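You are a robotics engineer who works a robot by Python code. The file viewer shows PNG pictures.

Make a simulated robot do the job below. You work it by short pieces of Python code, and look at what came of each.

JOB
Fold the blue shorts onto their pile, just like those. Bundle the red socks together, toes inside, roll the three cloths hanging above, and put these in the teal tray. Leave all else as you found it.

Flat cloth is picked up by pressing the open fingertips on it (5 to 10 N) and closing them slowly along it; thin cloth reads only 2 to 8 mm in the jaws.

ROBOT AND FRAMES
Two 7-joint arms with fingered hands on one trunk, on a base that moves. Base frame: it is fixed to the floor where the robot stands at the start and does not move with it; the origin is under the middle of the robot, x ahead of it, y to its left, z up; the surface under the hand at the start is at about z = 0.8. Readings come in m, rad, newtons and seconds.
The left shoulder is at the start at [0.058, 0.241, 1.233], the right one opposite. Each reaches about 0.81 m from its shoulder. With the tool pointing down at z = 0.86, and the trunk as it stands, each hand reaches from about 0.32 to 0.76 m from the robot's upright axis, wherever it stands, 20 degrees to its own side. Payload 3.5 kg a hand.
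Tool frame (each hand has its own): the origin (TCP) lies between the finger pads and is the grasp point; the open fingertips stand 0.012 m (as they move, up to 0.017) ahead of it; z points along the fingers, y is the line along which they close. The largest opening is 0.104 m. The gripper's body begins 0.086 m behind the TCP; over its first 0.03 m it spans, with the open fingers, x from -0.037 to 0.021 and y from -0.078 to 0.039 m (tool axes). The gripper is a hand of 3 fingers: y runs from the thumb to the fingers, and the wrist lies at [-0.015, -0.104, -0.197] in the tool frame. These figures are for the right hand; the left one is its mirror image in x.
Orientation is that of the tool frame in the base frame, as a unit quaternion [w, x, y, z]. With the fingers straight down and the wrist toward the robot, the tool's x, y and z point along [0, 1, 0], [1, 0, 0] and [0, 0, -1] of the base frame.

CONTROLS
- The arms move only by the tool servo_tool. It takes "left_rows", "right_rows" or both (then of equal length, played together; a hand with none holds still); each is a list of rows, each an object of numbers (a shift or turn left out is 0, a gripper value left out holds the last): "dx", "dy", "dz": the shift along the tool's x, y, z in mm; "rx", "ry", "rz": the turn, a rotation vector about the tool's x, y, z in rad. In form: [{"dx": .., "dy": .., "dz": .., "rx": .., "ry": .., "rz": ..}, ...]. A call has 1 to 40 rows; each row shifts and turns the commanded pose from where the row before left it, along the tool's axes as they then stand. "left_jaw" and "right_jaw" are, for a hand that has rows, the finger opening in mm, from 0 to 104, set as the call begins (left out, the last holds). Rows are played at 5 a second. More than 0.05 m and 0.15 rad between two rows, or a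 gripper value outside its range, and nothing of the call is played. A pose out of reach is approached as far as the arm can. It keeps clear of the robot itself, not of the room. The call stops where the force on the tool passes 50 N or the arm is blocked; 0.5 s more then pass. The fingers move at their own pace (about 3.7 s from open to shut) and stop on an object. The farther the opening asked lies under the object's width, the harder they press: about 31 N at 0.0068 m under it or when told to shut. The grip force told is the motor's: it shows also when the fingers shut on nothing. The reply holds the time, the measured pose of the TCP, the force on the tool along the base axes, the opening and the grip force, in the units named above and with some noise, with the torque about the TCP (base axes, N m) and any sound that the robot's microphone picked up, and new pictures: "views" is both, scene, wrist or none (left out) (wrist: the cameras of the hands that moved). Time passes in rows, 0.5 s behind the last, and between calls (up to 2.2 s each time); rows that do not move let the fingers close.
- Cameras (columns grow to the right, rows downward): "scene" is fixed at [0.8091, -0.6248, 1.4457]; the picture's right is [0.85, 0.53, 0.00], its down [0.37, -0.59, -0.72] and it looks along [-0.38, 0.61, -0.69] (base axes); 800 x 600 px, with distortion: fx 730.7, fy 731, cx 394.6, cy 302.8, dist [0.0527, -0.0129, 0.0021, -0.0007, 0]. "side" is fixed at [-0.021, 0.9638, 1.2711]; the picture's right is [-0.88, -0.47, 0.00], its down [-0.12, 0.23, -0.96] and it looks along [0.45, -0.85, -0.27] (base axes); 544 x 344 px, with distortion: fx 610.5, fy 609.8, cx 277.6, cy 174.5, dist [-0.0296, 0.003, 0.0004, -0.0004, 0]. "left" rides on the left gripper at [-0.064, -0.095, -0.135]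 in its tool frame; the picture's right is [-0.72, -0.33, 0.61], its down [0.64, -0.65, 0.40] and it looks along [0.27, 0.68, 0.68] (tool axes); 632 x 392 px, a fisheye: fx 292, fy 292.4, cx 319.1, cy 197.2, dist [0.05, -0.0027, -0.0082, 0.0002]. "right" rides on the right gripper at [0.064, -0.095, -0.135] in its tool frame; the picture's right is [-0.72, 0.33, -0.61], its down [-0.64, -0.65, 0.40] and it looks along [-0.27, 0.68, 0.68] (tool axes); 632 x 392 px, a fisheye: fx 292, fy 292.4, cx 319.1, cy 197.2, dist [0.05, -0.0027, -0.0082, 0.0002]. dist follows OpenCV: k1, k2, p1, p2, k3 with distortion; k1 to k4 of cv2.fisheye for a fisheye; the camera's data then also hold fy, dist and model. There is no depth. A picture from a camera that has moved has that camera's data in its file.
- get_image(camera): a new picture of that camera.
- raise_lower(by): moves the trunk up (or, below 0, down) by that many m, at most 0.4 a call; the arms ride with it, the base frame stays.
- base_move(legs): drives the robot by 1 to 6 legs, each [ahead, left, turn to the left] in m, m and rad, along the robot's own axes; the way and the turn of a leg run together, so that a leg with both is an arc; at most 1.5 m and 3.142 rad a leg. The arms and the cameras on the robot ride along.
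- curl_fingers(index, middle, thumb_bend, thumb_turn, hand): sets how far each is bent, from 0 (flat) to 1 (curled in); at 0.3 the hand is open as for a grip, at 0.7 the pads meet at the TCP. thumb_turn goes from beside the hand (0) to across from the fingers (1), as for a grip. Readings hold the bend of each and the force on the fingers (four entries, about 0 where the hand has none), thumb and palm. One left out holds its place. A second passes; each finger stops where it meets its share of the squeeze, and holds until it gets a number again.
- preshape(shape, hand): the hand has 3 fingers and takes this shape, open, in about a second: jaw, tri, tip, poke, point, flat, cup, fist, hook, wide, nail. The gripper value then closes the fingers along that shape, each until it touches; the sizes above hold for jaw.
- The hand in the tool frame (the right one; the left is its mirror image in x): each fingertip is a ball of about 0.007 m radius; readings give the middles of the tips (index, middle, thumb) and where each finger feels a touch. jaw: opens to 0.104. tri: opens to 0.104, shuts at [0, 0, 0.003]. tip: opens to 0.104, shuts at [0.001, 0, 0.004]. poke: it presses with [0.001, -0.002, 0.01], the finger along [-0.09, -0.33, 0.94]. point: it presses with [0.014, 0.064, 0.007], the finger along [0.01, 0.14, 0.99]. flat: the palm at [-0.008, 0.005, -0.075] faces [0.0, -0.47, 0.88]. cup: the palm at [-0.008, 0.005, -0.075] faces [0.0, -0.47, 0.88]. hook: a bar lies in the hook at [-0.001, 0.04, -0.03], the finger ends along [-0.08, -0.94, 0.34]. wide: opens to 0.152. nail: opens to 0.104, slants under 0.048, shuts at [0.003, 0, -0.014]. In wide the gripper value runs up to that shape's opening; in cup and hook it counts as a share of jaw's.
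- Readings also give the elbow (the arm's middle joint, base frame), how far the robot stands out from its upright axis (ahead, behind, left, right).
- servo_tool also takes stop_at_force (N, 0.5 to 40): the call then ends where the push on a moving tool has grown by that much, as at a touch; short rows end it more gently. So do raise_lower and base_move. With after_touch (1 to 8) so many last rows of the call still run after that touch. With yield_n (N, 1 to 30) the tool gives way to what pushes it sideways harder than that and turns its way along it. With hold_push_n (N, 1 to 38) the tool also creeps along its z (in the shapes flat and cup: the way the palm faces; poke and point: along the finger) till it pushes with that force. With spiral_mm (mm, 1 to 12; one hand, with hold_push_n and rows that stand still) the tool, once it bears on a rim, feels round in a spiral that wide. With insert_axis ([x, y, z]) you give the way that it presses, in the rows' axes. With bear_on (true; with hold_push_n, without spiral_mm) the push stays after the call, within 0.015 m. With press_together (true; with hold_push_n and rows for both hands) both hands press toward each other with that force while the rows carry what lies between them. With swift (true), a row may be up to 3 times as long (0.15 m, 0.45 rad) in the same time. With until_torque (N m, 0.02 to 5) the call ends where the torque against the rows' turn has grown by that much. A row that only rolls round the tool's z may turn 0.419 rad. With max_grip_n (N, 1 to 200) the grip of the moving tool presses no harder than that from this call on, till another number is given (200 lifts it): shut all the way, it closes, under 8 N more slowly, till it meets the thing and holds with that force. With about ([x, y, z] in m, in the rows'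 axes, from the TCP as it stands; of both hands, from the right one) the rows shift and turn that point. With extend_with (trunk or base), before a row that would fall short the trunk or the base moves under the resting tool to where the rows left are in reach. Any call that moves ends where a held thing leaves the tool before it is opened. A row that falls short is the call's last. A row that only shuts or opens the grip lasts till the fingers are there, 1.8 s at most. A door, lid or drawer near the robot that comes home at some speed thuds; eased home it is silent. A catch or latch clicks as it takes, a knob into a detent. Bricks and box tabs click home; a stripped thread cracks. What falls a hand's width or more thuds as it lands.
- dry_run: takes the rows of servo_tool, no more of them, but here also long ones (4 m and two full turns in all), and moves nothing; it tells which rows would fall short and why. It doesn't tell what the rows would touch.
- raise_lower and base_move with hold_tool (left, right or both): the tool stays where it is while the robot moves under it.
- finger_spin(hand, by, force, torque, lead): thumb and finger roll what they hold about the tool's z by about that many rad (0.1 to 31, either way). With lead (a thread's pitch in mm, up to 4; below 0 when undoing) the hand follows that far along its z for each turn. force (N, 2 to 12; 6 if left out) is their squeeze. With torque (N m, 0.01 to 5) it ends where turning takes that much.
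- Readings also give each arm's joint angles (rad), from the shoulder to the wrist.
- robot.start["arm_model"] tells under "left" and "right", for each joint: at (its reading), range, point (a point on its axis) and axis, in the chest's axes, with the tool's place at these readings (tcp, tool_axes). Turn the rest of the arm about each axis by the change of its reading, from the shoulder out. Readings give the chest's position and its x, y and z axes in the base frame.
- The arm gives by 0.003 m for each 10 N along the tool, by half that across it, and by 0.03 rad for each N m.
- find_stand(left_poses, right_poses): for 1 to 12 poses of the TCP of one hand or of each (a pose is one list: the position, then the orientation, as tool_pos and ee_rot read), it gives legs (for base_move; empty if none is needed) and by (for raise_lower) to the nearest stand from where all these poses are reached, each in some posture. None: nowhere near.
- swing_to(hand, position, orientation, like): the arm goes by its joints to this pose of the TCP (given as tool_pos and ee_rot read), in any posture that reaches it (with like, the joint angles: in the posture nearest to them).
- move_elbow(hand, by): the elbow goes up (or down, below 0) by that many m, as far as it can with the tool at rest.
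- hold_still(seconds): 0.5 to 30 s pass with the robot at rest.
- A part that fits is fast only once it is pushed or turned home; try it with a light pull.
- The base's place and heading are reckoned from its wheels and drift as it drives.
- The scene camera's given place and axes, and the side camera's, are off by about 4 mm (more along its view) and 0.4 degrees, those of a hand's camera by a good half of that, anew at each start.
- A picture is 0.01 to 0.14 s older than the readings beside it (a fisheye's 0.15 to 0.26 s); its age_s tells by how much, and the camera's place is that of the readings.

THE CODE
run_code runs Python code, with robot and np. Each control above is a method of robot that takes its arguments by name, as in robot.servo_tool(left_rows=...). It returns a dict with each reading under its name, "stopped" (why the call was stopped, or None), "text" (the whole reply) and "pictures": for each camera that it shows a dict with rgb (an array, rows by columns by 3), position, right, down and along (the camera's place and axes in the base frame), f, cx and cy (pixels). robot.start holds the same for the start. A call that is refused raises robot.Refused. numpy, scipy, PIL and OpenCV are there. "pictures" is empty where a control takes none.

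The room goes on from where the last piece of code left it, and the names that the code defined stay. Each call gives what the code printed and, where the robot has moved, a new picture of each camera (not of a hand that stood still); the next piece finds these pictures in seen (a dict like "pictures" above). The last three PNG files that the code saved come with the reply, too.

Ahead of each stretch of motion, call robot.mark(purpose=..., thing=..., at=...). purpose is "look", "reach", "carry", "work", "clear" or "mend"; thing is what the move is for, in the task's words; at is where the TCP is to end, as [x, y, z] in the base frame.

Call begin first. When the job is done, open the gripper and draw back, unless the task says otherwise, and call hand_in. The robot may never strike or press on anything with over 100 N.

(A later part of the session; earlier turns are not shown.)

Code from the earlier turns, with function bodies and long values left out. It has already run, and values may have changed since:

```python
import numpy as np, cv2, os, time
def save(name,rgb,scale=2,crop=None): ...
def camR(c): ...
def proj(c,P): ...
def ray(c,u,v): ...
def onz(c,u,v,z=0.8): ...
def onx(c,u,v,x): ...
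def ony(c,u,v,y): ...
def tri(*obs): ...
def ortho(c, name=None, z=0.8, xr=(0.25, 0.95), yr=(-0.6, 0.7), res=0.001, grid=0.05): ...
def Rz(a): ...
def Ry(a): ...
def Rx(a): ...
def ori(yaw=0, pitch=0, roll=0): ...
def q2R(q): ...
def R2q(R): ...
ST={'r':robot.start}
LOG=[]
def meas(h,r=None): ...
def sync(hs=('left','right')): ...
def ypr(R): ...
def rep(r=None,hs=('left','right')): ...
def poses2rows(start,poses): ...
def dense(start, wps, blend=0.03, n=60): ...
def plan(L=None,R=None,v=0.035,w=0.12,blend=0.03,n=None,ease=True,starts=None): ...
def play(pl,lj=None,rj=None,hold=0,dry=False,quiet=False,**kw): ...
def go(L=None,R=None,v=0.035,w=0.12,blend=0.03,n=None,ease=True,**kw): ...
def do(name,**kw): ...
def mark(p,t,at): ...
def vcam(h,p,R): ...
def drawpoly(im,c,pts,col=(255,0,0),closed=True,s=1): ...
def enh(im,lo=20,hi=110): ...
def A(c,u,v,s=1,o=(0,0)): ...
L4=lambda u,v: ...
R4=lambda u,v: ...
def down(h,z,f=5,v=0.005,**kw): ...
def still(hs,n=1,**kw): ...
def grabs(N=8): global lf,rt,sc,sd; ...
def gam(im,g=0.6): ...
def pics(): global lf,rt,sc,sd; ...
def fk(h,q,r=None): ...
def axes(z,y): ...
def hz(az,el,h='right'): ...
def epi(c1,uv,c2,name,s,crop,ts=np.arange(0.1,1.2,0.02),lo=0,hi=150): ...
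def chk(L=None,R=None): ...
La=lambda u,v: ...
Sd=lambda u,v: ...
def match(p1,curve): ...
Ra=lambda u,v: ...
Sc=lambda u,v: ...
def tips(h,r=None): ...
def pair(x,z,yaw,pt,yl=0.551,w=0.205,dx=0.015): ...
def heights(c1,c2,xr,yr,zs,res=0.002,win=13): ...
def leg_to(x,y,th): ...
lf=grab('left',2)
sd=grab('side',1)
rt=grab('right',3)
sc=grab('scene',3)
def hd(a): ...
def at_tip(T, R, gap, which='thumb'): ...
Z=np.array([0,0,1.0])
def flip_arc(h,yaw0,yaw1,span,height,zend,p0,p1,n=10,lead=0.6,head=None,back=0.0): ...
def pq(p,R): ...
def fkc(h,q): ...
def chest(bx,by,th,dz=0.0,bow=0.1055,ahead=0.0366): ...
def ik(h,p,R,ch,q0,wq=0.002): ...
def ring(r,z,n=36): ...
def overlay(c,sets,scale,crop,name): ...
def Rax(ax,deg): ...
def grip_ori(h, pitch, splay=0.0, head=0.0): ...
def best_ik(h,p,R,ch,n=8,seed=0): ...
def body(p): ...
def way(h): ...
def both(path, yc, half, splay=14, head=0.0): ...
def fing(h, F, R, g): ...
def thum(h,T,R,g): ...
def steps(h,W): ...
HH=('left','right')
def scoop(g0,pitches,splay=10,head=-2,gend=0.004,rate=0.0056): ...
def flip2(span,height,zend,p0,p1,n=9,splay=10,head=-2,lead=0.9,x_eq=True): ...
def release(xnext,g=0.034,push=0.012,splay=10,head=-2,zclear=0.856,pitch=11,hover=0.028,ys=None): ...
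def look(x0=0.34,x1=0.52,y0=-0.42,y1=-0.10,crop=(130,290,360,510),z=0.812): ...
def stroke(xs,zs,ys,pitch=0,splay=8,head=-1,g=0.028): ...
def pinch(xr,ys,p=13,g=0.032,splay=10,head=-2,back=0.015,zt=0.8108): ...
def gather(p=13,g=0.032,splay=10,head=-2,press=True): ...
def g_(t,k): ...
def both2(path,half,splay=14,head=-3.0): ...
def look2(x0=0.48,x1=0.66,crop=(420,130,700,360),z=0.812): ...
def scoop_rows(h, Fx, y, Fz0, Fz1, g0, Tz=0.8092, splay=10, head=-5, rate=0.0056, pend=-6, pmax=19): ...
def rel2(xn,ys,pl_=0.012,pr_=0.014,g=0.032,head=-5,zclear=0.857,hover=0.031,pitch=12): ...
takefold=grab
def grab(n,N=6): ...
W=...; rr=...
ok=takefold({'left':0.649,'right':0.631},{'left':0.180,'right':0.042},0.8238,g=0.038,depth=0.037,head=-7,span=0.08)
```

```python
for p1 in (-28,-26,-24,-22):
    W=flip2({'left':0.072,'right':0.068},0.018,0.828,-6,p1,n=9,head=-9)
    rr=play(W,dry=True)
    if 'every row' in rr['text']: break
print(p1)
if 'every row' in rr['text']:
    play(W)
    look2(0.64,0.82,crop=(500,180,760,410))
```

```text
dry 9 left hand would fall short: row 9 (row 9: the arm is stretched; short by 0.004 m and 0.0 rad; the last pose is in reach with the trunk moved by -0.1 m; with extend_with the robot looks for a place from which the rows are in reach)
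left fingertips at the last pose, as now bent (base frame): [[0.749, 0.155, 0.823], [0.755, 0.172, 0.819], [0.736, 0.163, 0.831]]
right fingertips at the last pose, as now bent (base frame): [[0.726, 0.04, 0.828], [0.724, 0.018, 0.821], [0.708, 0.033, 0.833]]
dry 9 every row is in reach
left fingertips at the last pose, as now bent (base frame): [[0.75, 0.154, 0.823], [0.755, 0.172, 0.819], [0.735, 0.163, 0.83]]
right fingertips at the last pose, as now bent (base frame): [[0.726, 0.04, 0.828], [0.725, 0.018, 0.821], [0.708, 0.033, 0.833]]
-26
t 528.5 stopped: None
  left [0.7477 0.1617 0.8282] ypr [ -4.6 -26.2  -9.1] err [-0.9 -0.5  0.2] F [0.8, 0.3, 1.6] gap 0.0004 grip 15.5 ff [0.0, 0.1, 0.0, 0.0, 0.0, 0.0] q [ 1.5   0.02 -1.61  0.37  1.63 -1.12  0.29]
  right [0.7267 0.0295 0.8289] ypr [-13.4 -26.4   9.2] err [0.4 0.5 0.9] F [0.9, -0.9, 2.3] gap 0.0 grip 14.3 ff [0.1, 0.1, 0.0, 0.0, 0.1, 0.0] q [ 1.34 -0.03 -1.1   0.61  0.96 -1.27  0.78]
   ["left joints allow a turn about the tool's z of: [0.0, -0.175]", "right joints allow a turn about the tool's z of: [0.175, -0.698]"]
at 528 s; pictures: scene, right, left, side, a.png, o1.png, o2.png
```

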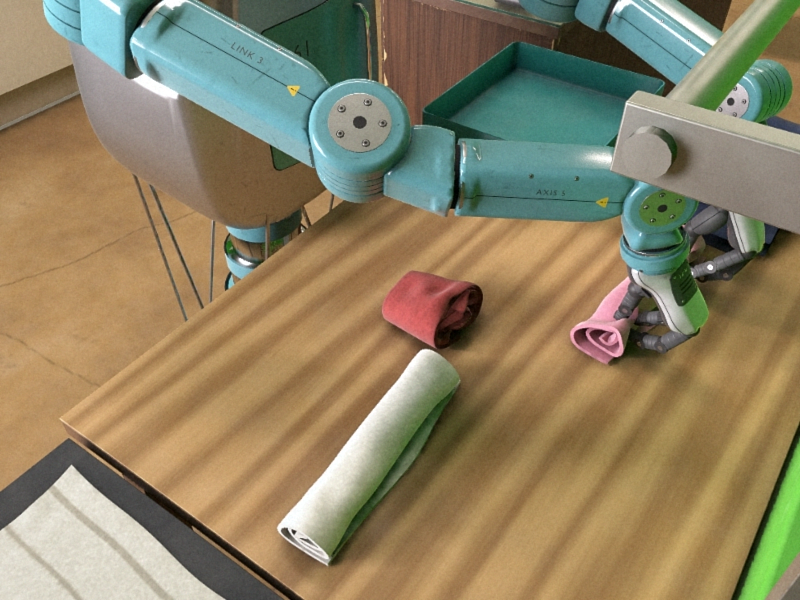

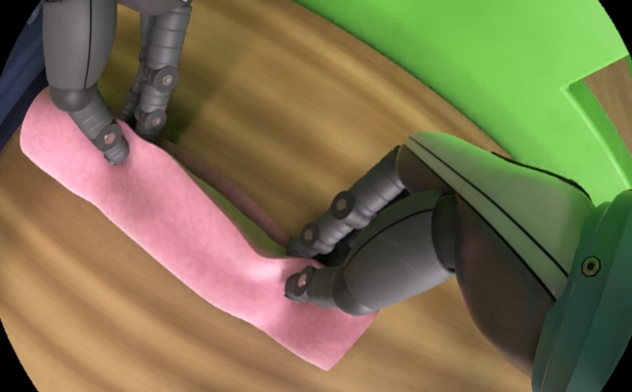

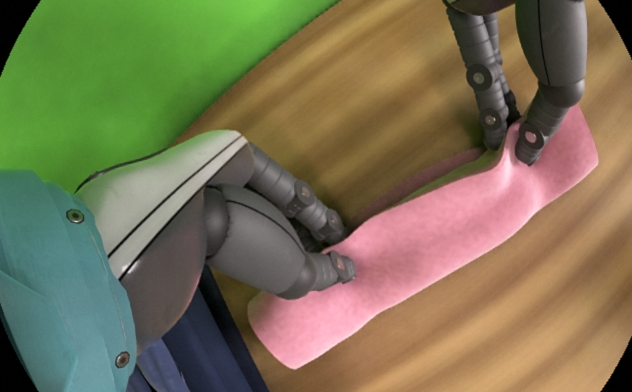

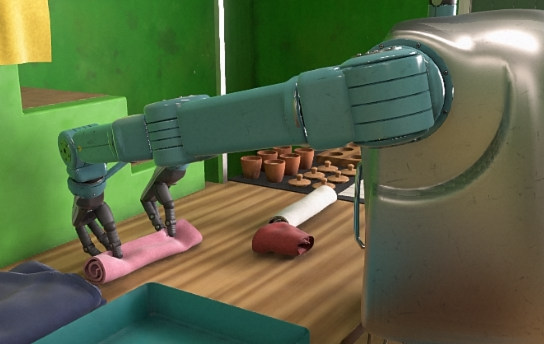

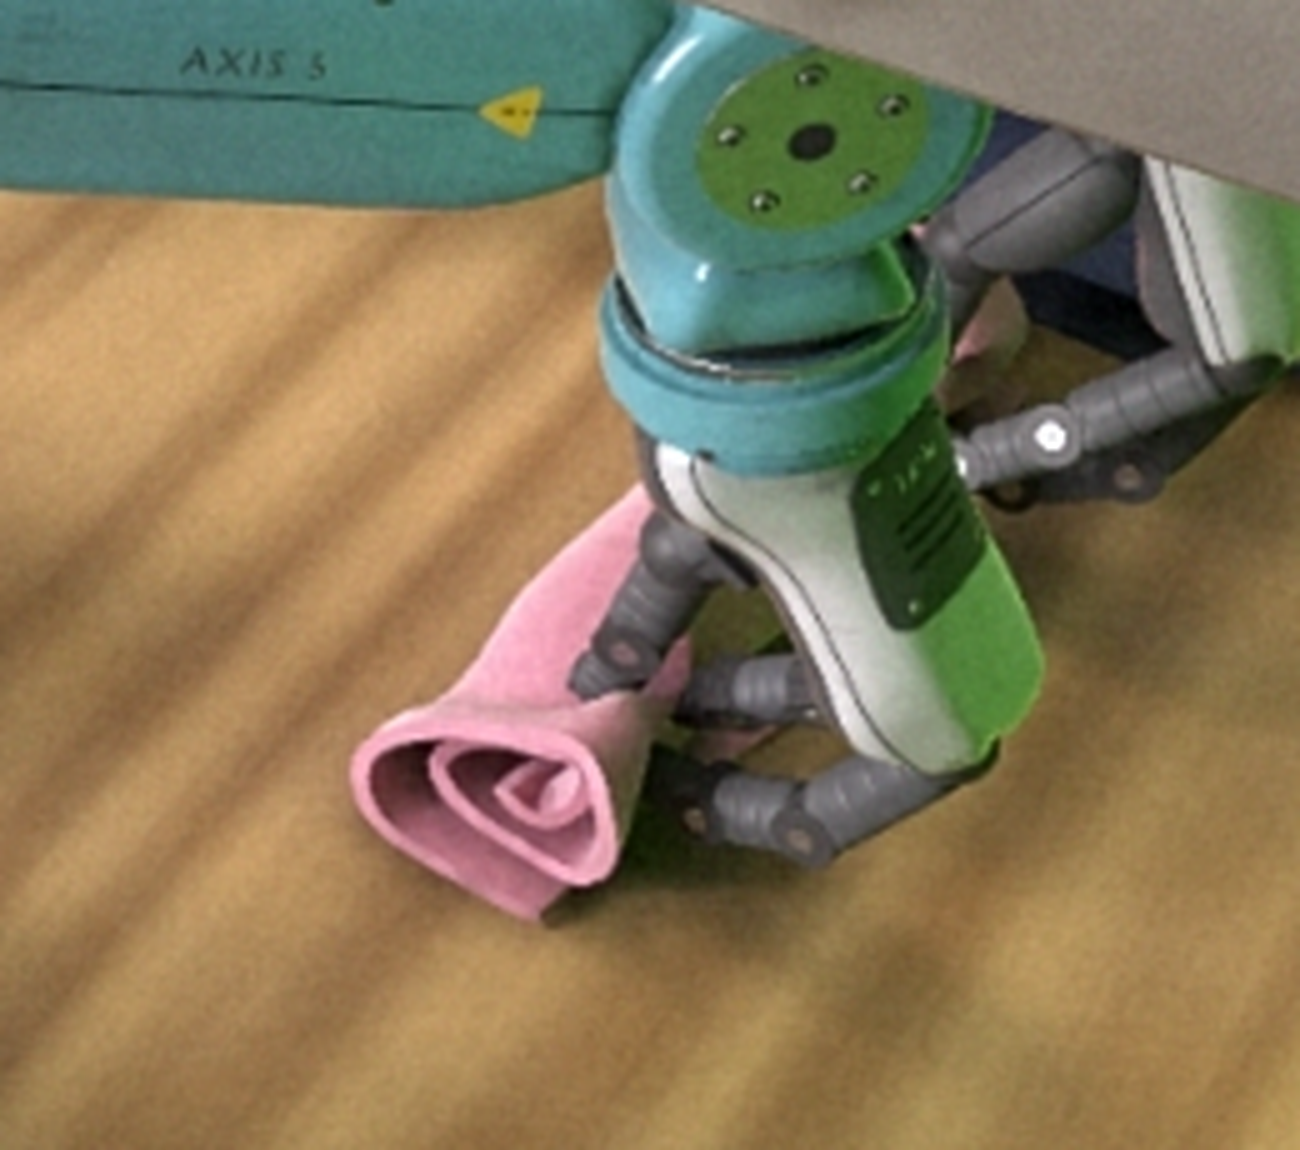

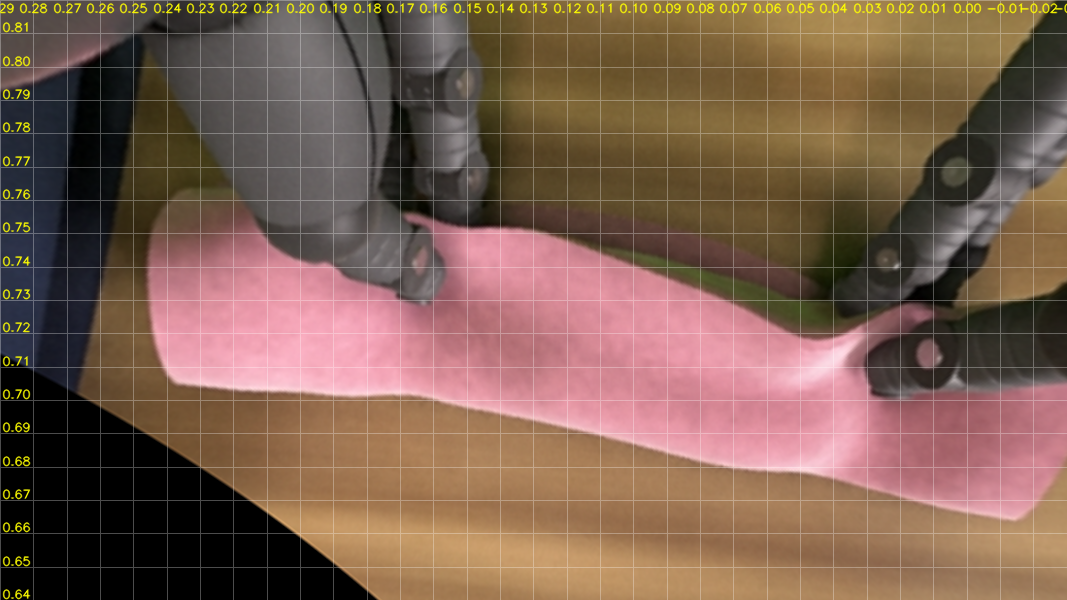

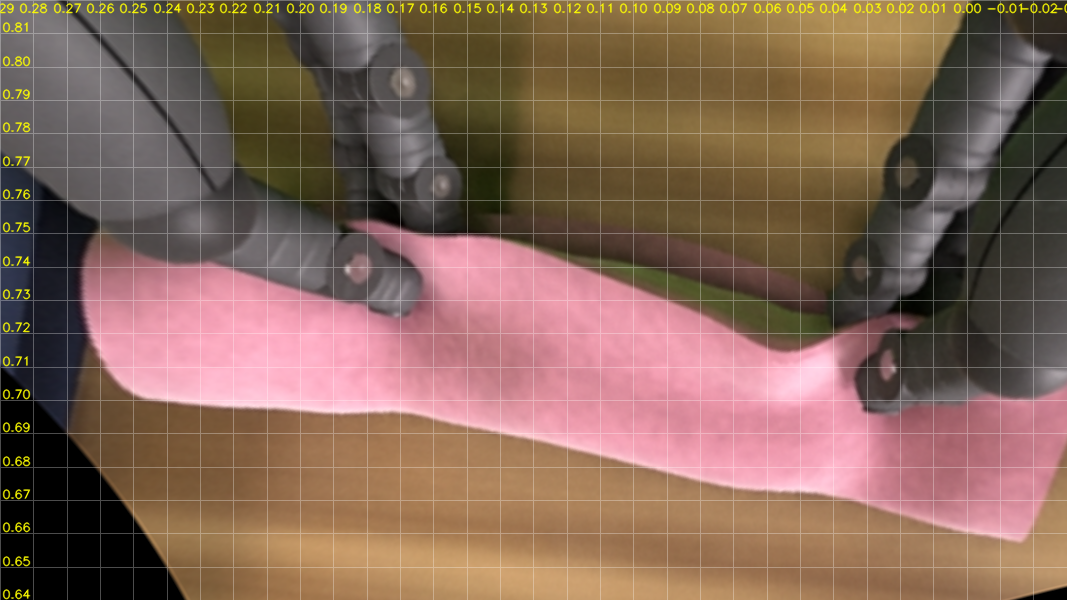

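```python
import ast
E=[]
for i,t in enumerate(LOG):
    e=g_(t,'left_elbow'); b=g_(t,'robot x, y, heading')
    if e: E.append((ast.literal_eval(e),b,g_(t,'time_s')))
for e in sorted(E,key=lambda e:-e[0][1])[:12]: print(e)
sp=robot.start['pictures']; print(sp.keys())
save('a.png',sp['right']['rgb'],2); save('b.png',sp['left']['rgb'],2); save('c.png',sp['scene']['rgb'],4,(330,0,730,200))
```

```text
([0.345, 0.83, 1.222], '[0.1057, 0.3496, 0.015]', '217.1')
([0.356, 0.821, 1.25], '[0.1051, 0.3481, 0.01]', '245.4')
([0.358, 0.803, 1.32], '[0.1051, 0.3481, 0.01]', '235.7')
([0.408, 0.76, 1.192], '[0.105, 0.348, 0.01]', '242.6')
([0.394, 0.745, 1.118], '[0.1051, 0.348, 0.01]', '232.6')
([0.401, 0.744, 1.131], '[0.1051, 0.348, 0.01]', '229.3')
([0.394, 0.742, 1.116], '[0.1051, 0.3481, 0.01]', '231.3')
([0.426, 0.7119, 1.153], '[0.105, 0.3481, 0.01]', '239.0')
([0.426, 0.71, 1.152], '[0.1051, 0.348, 0.01]', '240.9')
([0.436, 0.704, 1.1771], '[0.1051, 0.3481, 0.01]', '223.0')
([0.371, 0.531, 1.053], '[0.1088, 0.0845, -0.037]', '489.2')
([0.39, 0.528, 1.082], '[0.1088, 0.0845, -0.037]', '476.7')
dict_keys(['scene', 'right', 'left', 'side'])
at 528 s; pictures: a.png, b.png, c.png
```

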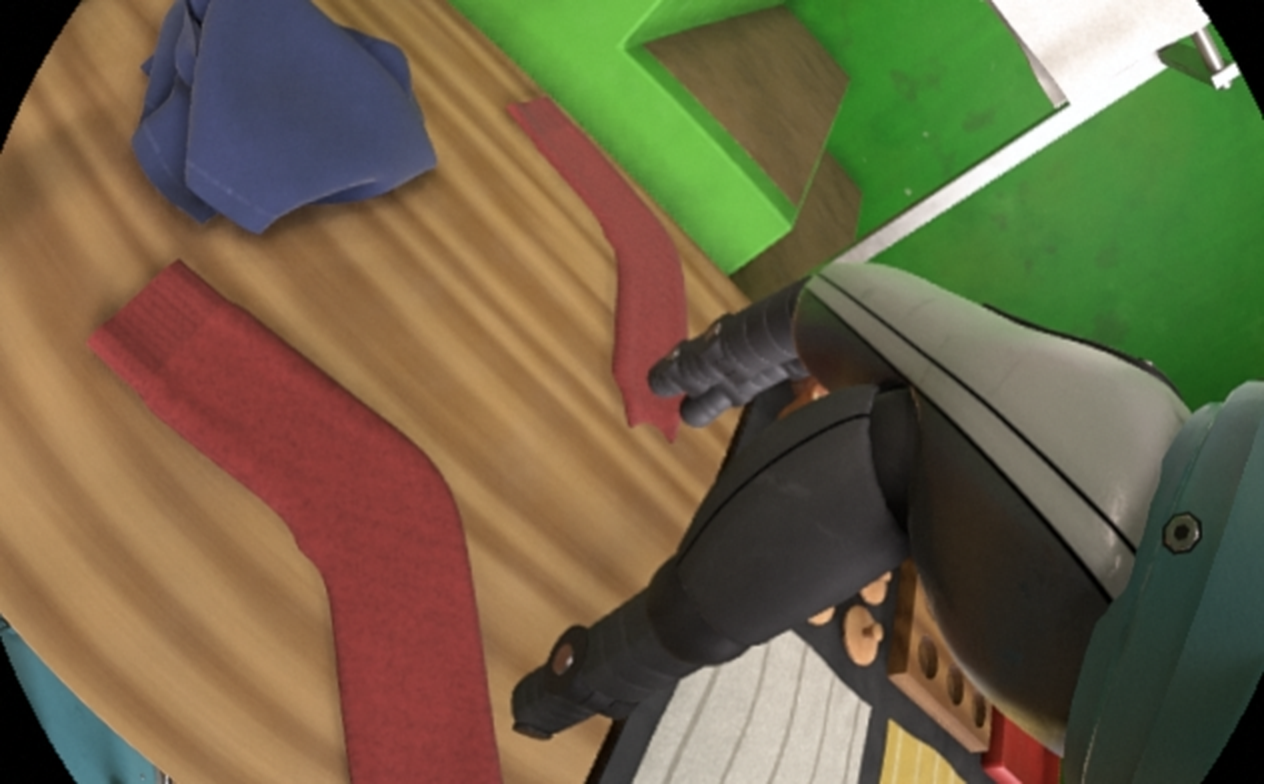

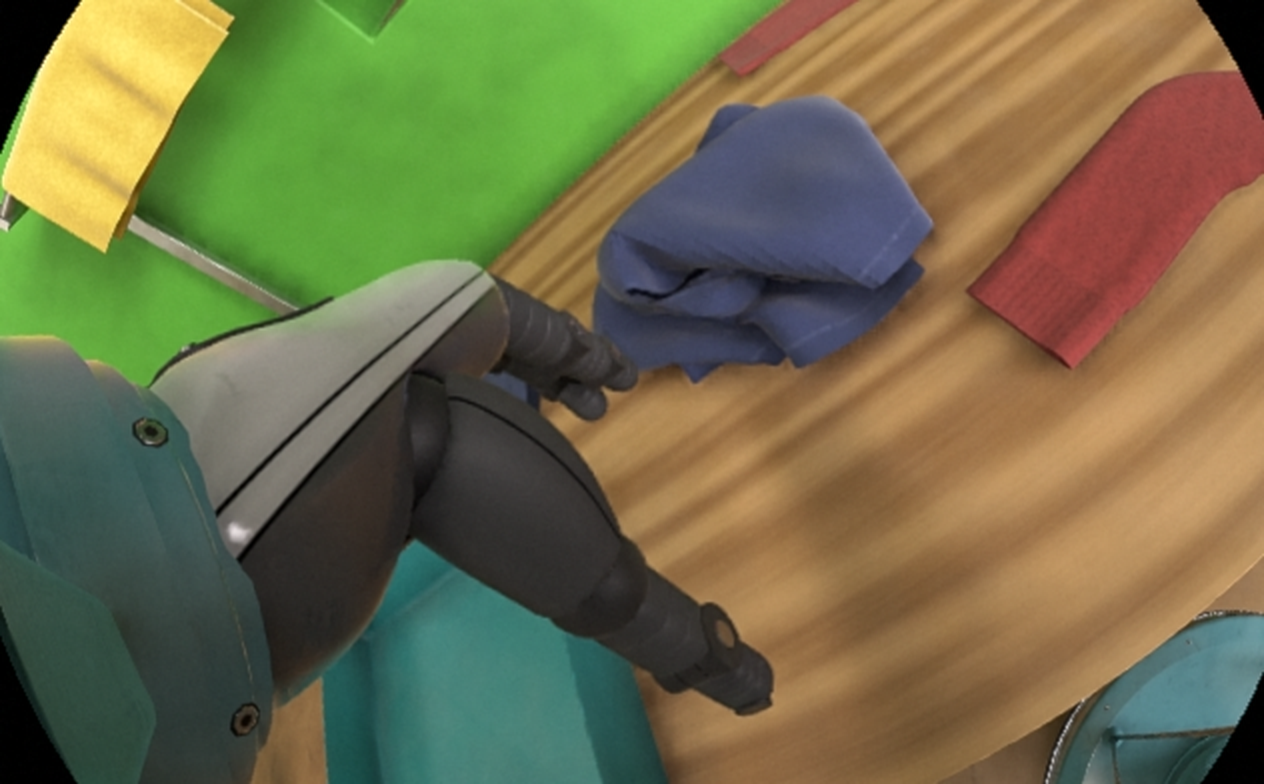

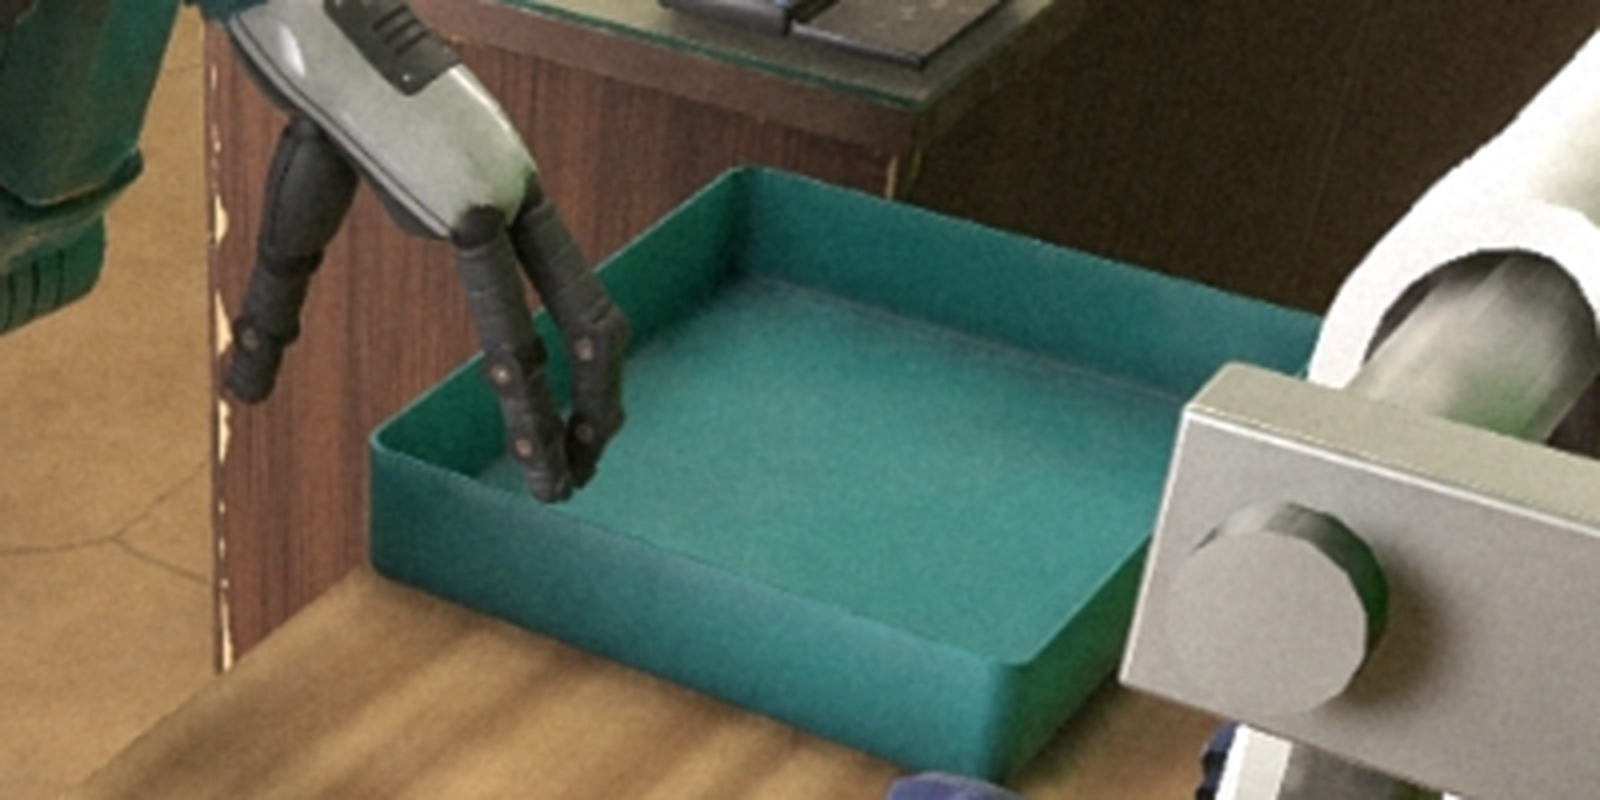

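```python
def letgo(p0,push,head,g=0.036,splay=10):
    W={}
    for h in HH:
        T0=tips(h)[2]; u_=hd(head); pu=push[h] if isinstance(push,dict) else push
        spec=[(0.15,0.000,0.001),(0.3,0.000,0.003),(0.5,-0.001,0.007),(0.7,-0.001,0.012),(0.85,-0.001,0.017),(1.0,0.000,0.022),(1.0,0.007,0.027)]
        pts=np.interp(np.arange(1,8),[0,1,7],[p0,p0+4.5,min(0,p0+35)])
        W[h]=[thum(h,T0+u_*s*pu+Z*dz,grip_ori(h,pt,splay,head),min(gg,g)) for (s,dz,gg),pt in zip(spec,pts)]
    return W
sync()
W=letgo(-26,0.018,-9)
bx,by,bt=ST['r']['robot x, y, heading']; hdg=np.degrees(bt)
c=np.array([bx,by,0])+hd(hdg)*0.645+hd(hdg+90)*0.022
print(c)
P=both2([(0.752,0.093,0.878,10,10),(0.725,0.090,0.965,52,12),(0.728,0.086,1.085,102,14),(c[0],c[1],1.158,127,14)],0.069,head=hdg)
pl=plan(L=P['left'],R=P['right'],v=0.035,w=0.125,starts={h:W[h][-1] for h in HH})
full={h:W[h]+pl[h] for h in HH}
print(len(full['left']), [np.round(np.max(steps(h,full[h]),axis=0),3) for h in HH])
rr=play(full,dry=True)
if 'every row' in rr['text']:
    mark('clear','pink cloth',full['right'][10][0])
    play({h:full[h][:11] for h in HH},lj=36,rj=36)
    pics(); save('a.png',sc['rgb'],5,(500,180,760,410))
    if all(ST['r'][h+'_finger_gap']>0.025 for h in HH):
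        mark('reach','yellow cloth',[0.755,0.26,1.158])
        play({h:full[h][11:] for h in HH})
        print(ST['r']['left_elbow'],ST['r']['right_elbow'])
        pics(); save('b.png',sc['rgb'],5,(500,180,760,410)); save('c.png',sd['rgb'],4,(0,140,280,344))
```

```text
[0.7542 0.0826 0.    ]
27 [array([23.6  ,  0.119]), array([21.1  ,  0.119])]
dry 27 every row is in reach
left fingertips at the last pose, as now bent (base frame): [[0.758, 0.142, 1.16], [0.759, 0.162, 1.166], [0.769, 0.15, 1.149]]
right fingertips at the last pose, as now bent (base frame): [[0.753, 0.024, 1.155], [0.756, 0.004, 1.162], [0.767, 0.014, 1.145]]
t 531.1 stopped: None
  left [0.7475 0.1618 0.9017] ypr [-5.7 22.  -9.9] err [ 0.4  0.7 -0.4] F [-0.1, 0.8, -0.2] gap 0.0366 grip 0.0 ff [0.0, 0.0, 0.0, 0.0, 0.0, 0.1] q [ 1.54  0.58 -1.78  1.7   0.26 -0.93  1.74]
  right [0.7413 0.0234 0.9016] ypr [ 1.8 21.7  9.4] err [-0.7  0.2 -0.5] F [-0.3, -0.2, 0.7] gap 0.037 grip 0.2 ff [0.0, 0.0, 0.0, 0.0, 0.2, 0.0] q [ 1.2   0.39 -1.31  1.61  0.17 -1.1   1.37]
   ["left joints allow a turn about the tool's z of: [2.269, -2.269]", "right joints allow a turn about the tool's z of: [1.92, -0.873]"]
t 534.8 stopped: None
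  left [0.7586 0.1521 1.1571] ypr [-13.6 125.7   8.3] err [ 1.9  0.5 -0.9] F [-2.4, 1.0, 1.9] gap 0.0366 grip 0.0 ff [0.0, 0.0, 0.0, 0.0, 0.0, 0.1] q [ 1.4   0.3  -1.79  0.98 -1.63 -1.66  2.59]
  right [0.7521 0.0139 1.1567] ypr [  9.2 126.   -8.7] err [ 0.5  0.2 -1.3] F [-4.4, -2.7, 2.5] gap 0.037 grip 0.0 ff [0.0, 0.1, 0.0, 0.0, 0.0, 0.0] q [ 1.25  0.19 -1.46  0.9  -1.92 -1.5   2.58]
   ["left joints allow a turn about the tool's z of: [4.712, -0.524]", "right joints allow a turn about the tool's z of: [0.524, -1.745]"]
[0.472, 0.374, 1.078] [0.442, -0.197, 1.044]
at 535 s; pictures: scene, right, left, side, a.png, b.png, c.png
```

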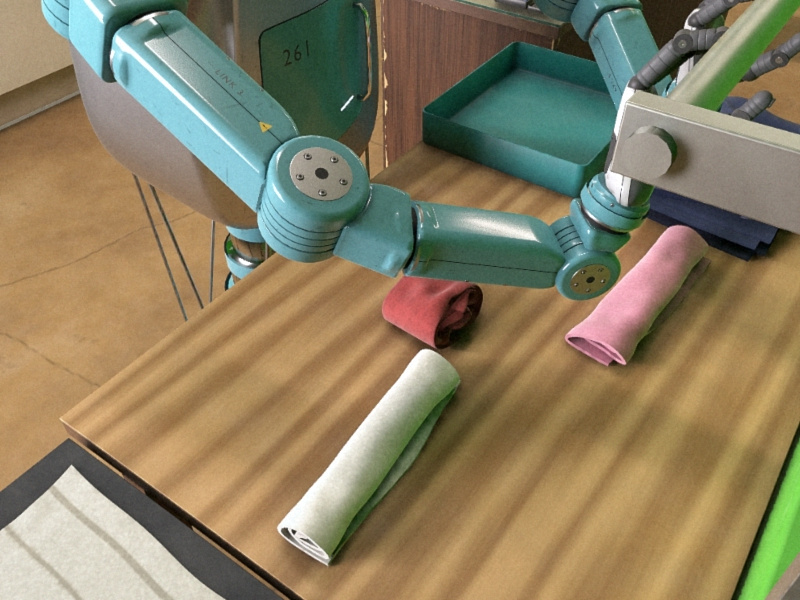

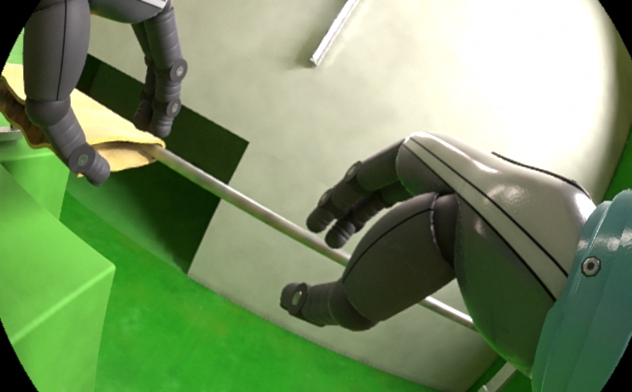

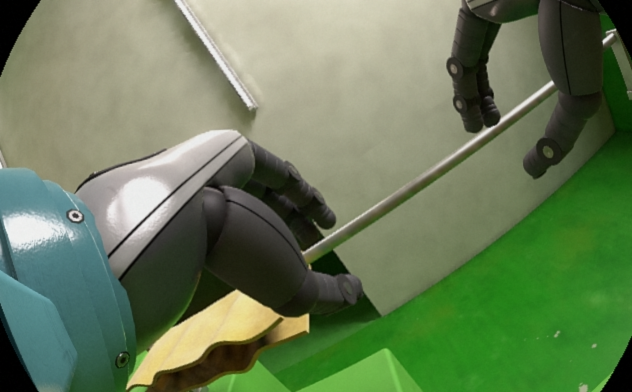

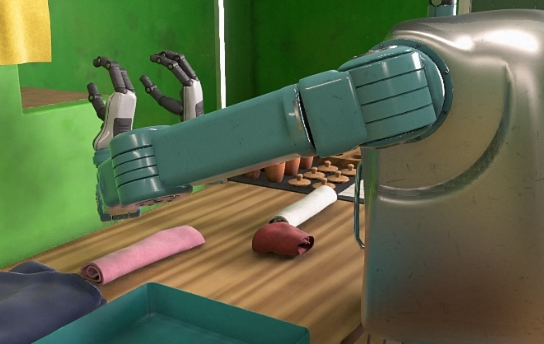

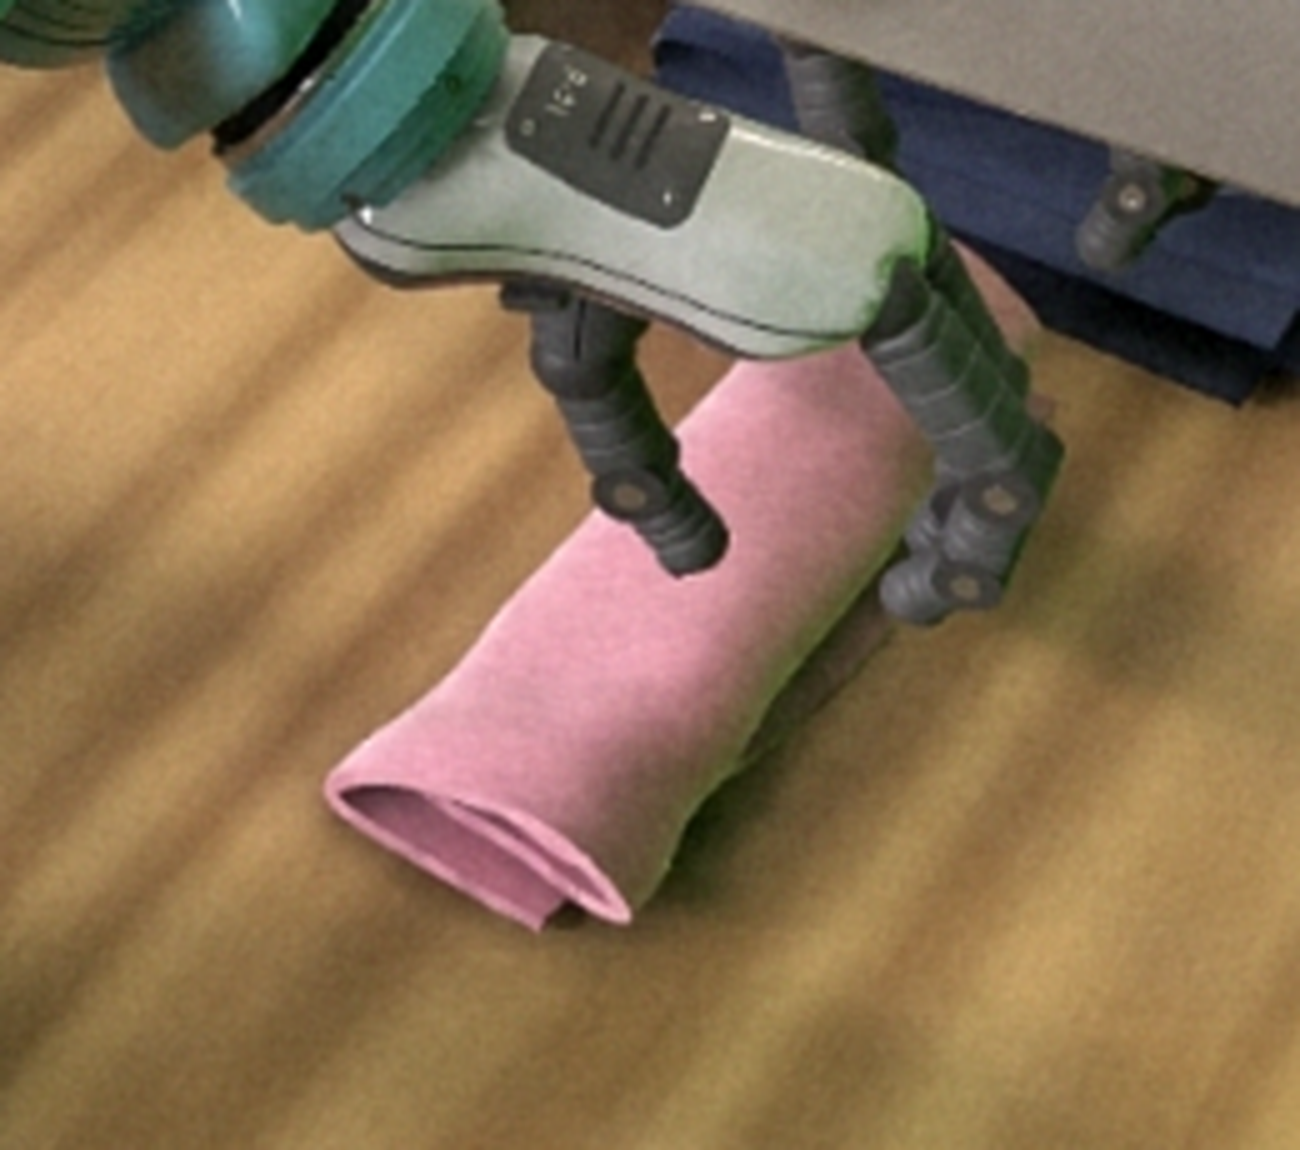

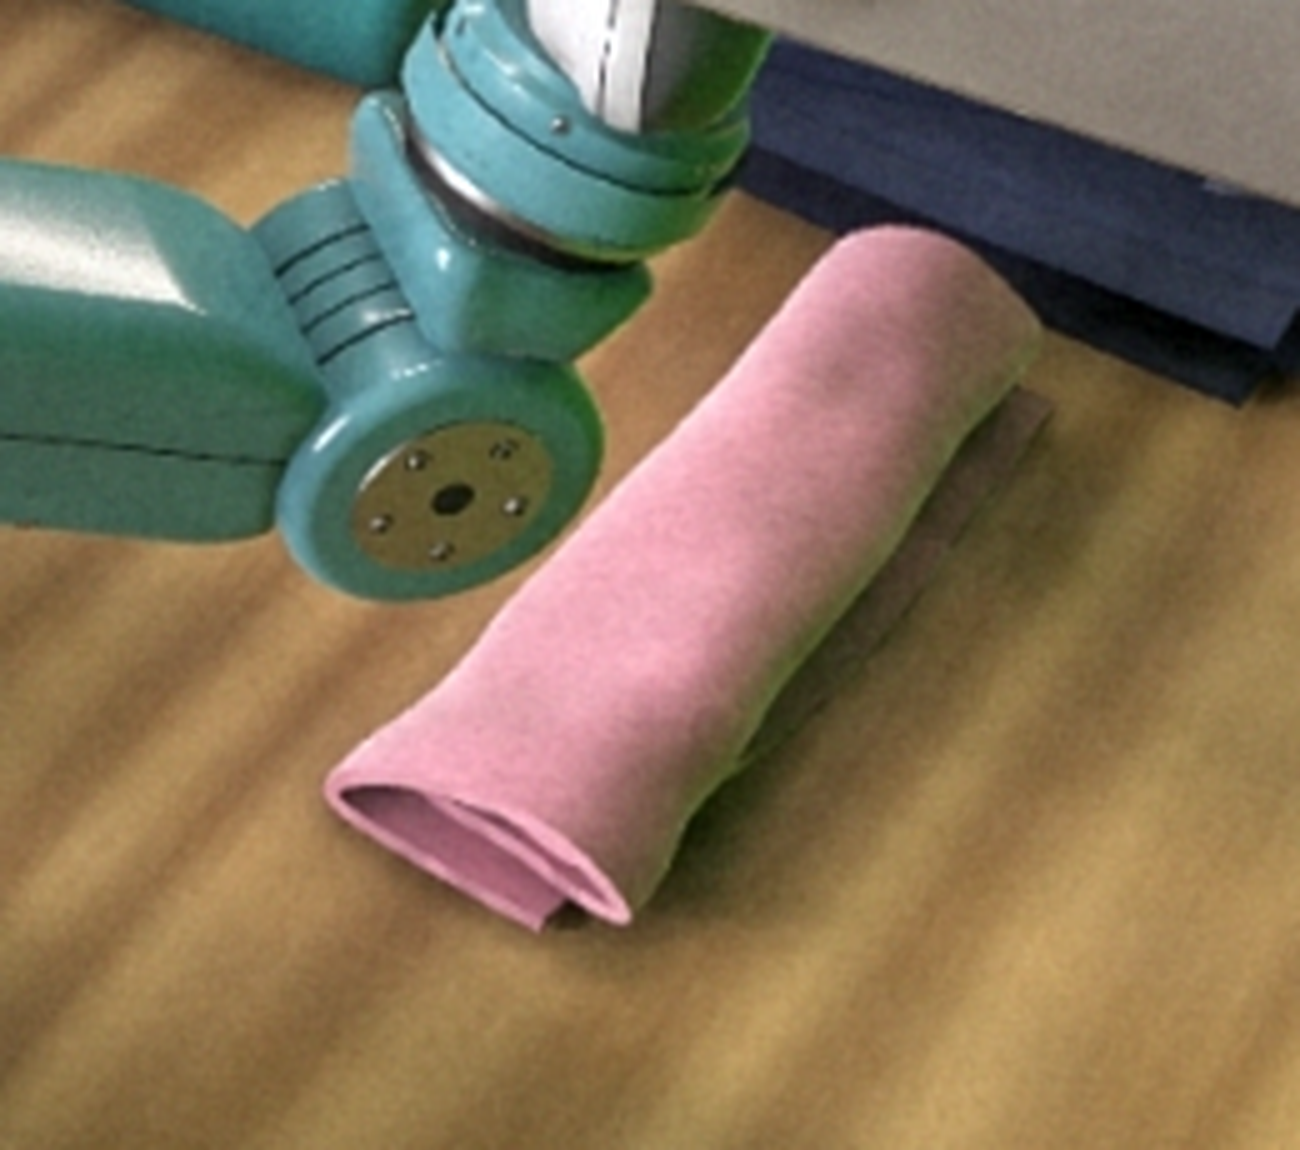

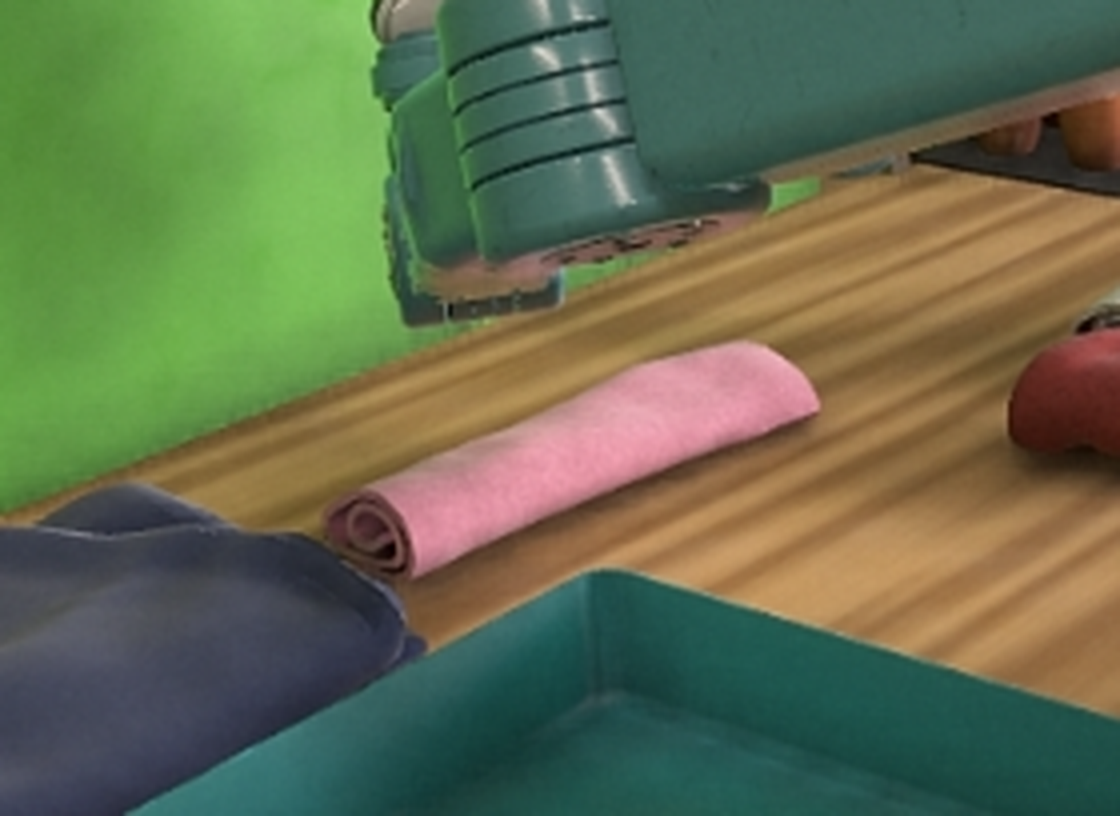

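```python
lg=leg_to(0.112,0.335,-0.037); print(lg)
mark('reach','yellow cloth',[0.757,0.333,1.158])
r=do('base_move',legs=[lg]); sync()
print(r['stopped'],r['robot x, y, heading'], r['left_tool_pos'], r['right_tool_pos'],r['left_elbow'])
pics()
ortho(lf,'o1.png',z=1.188,xr=(0.73,0.88),yr=(0.17,0.50),res=0.0003,grid=0.01)
ortho(rt,'o2.png',z=1.188,xr=(0.73,0.88),yr=(0.17,0.50),res=0.0003,grid=0.01)
save('a.png',sd['rgb'],6,(0,0,140,140))
```

```text
[-0.006064876376282935, 0.25034699373976993, 0.0]
None [0.1127, 0.3302, -0.054] [0.7634, 0.3906, 1.1573] [0.7554, 0.2531, 1.1567] [0.479, 0.614, 1.078]
at 537 s; pictures: scene, right, left, side, o1.png, o2.png, a.png
```

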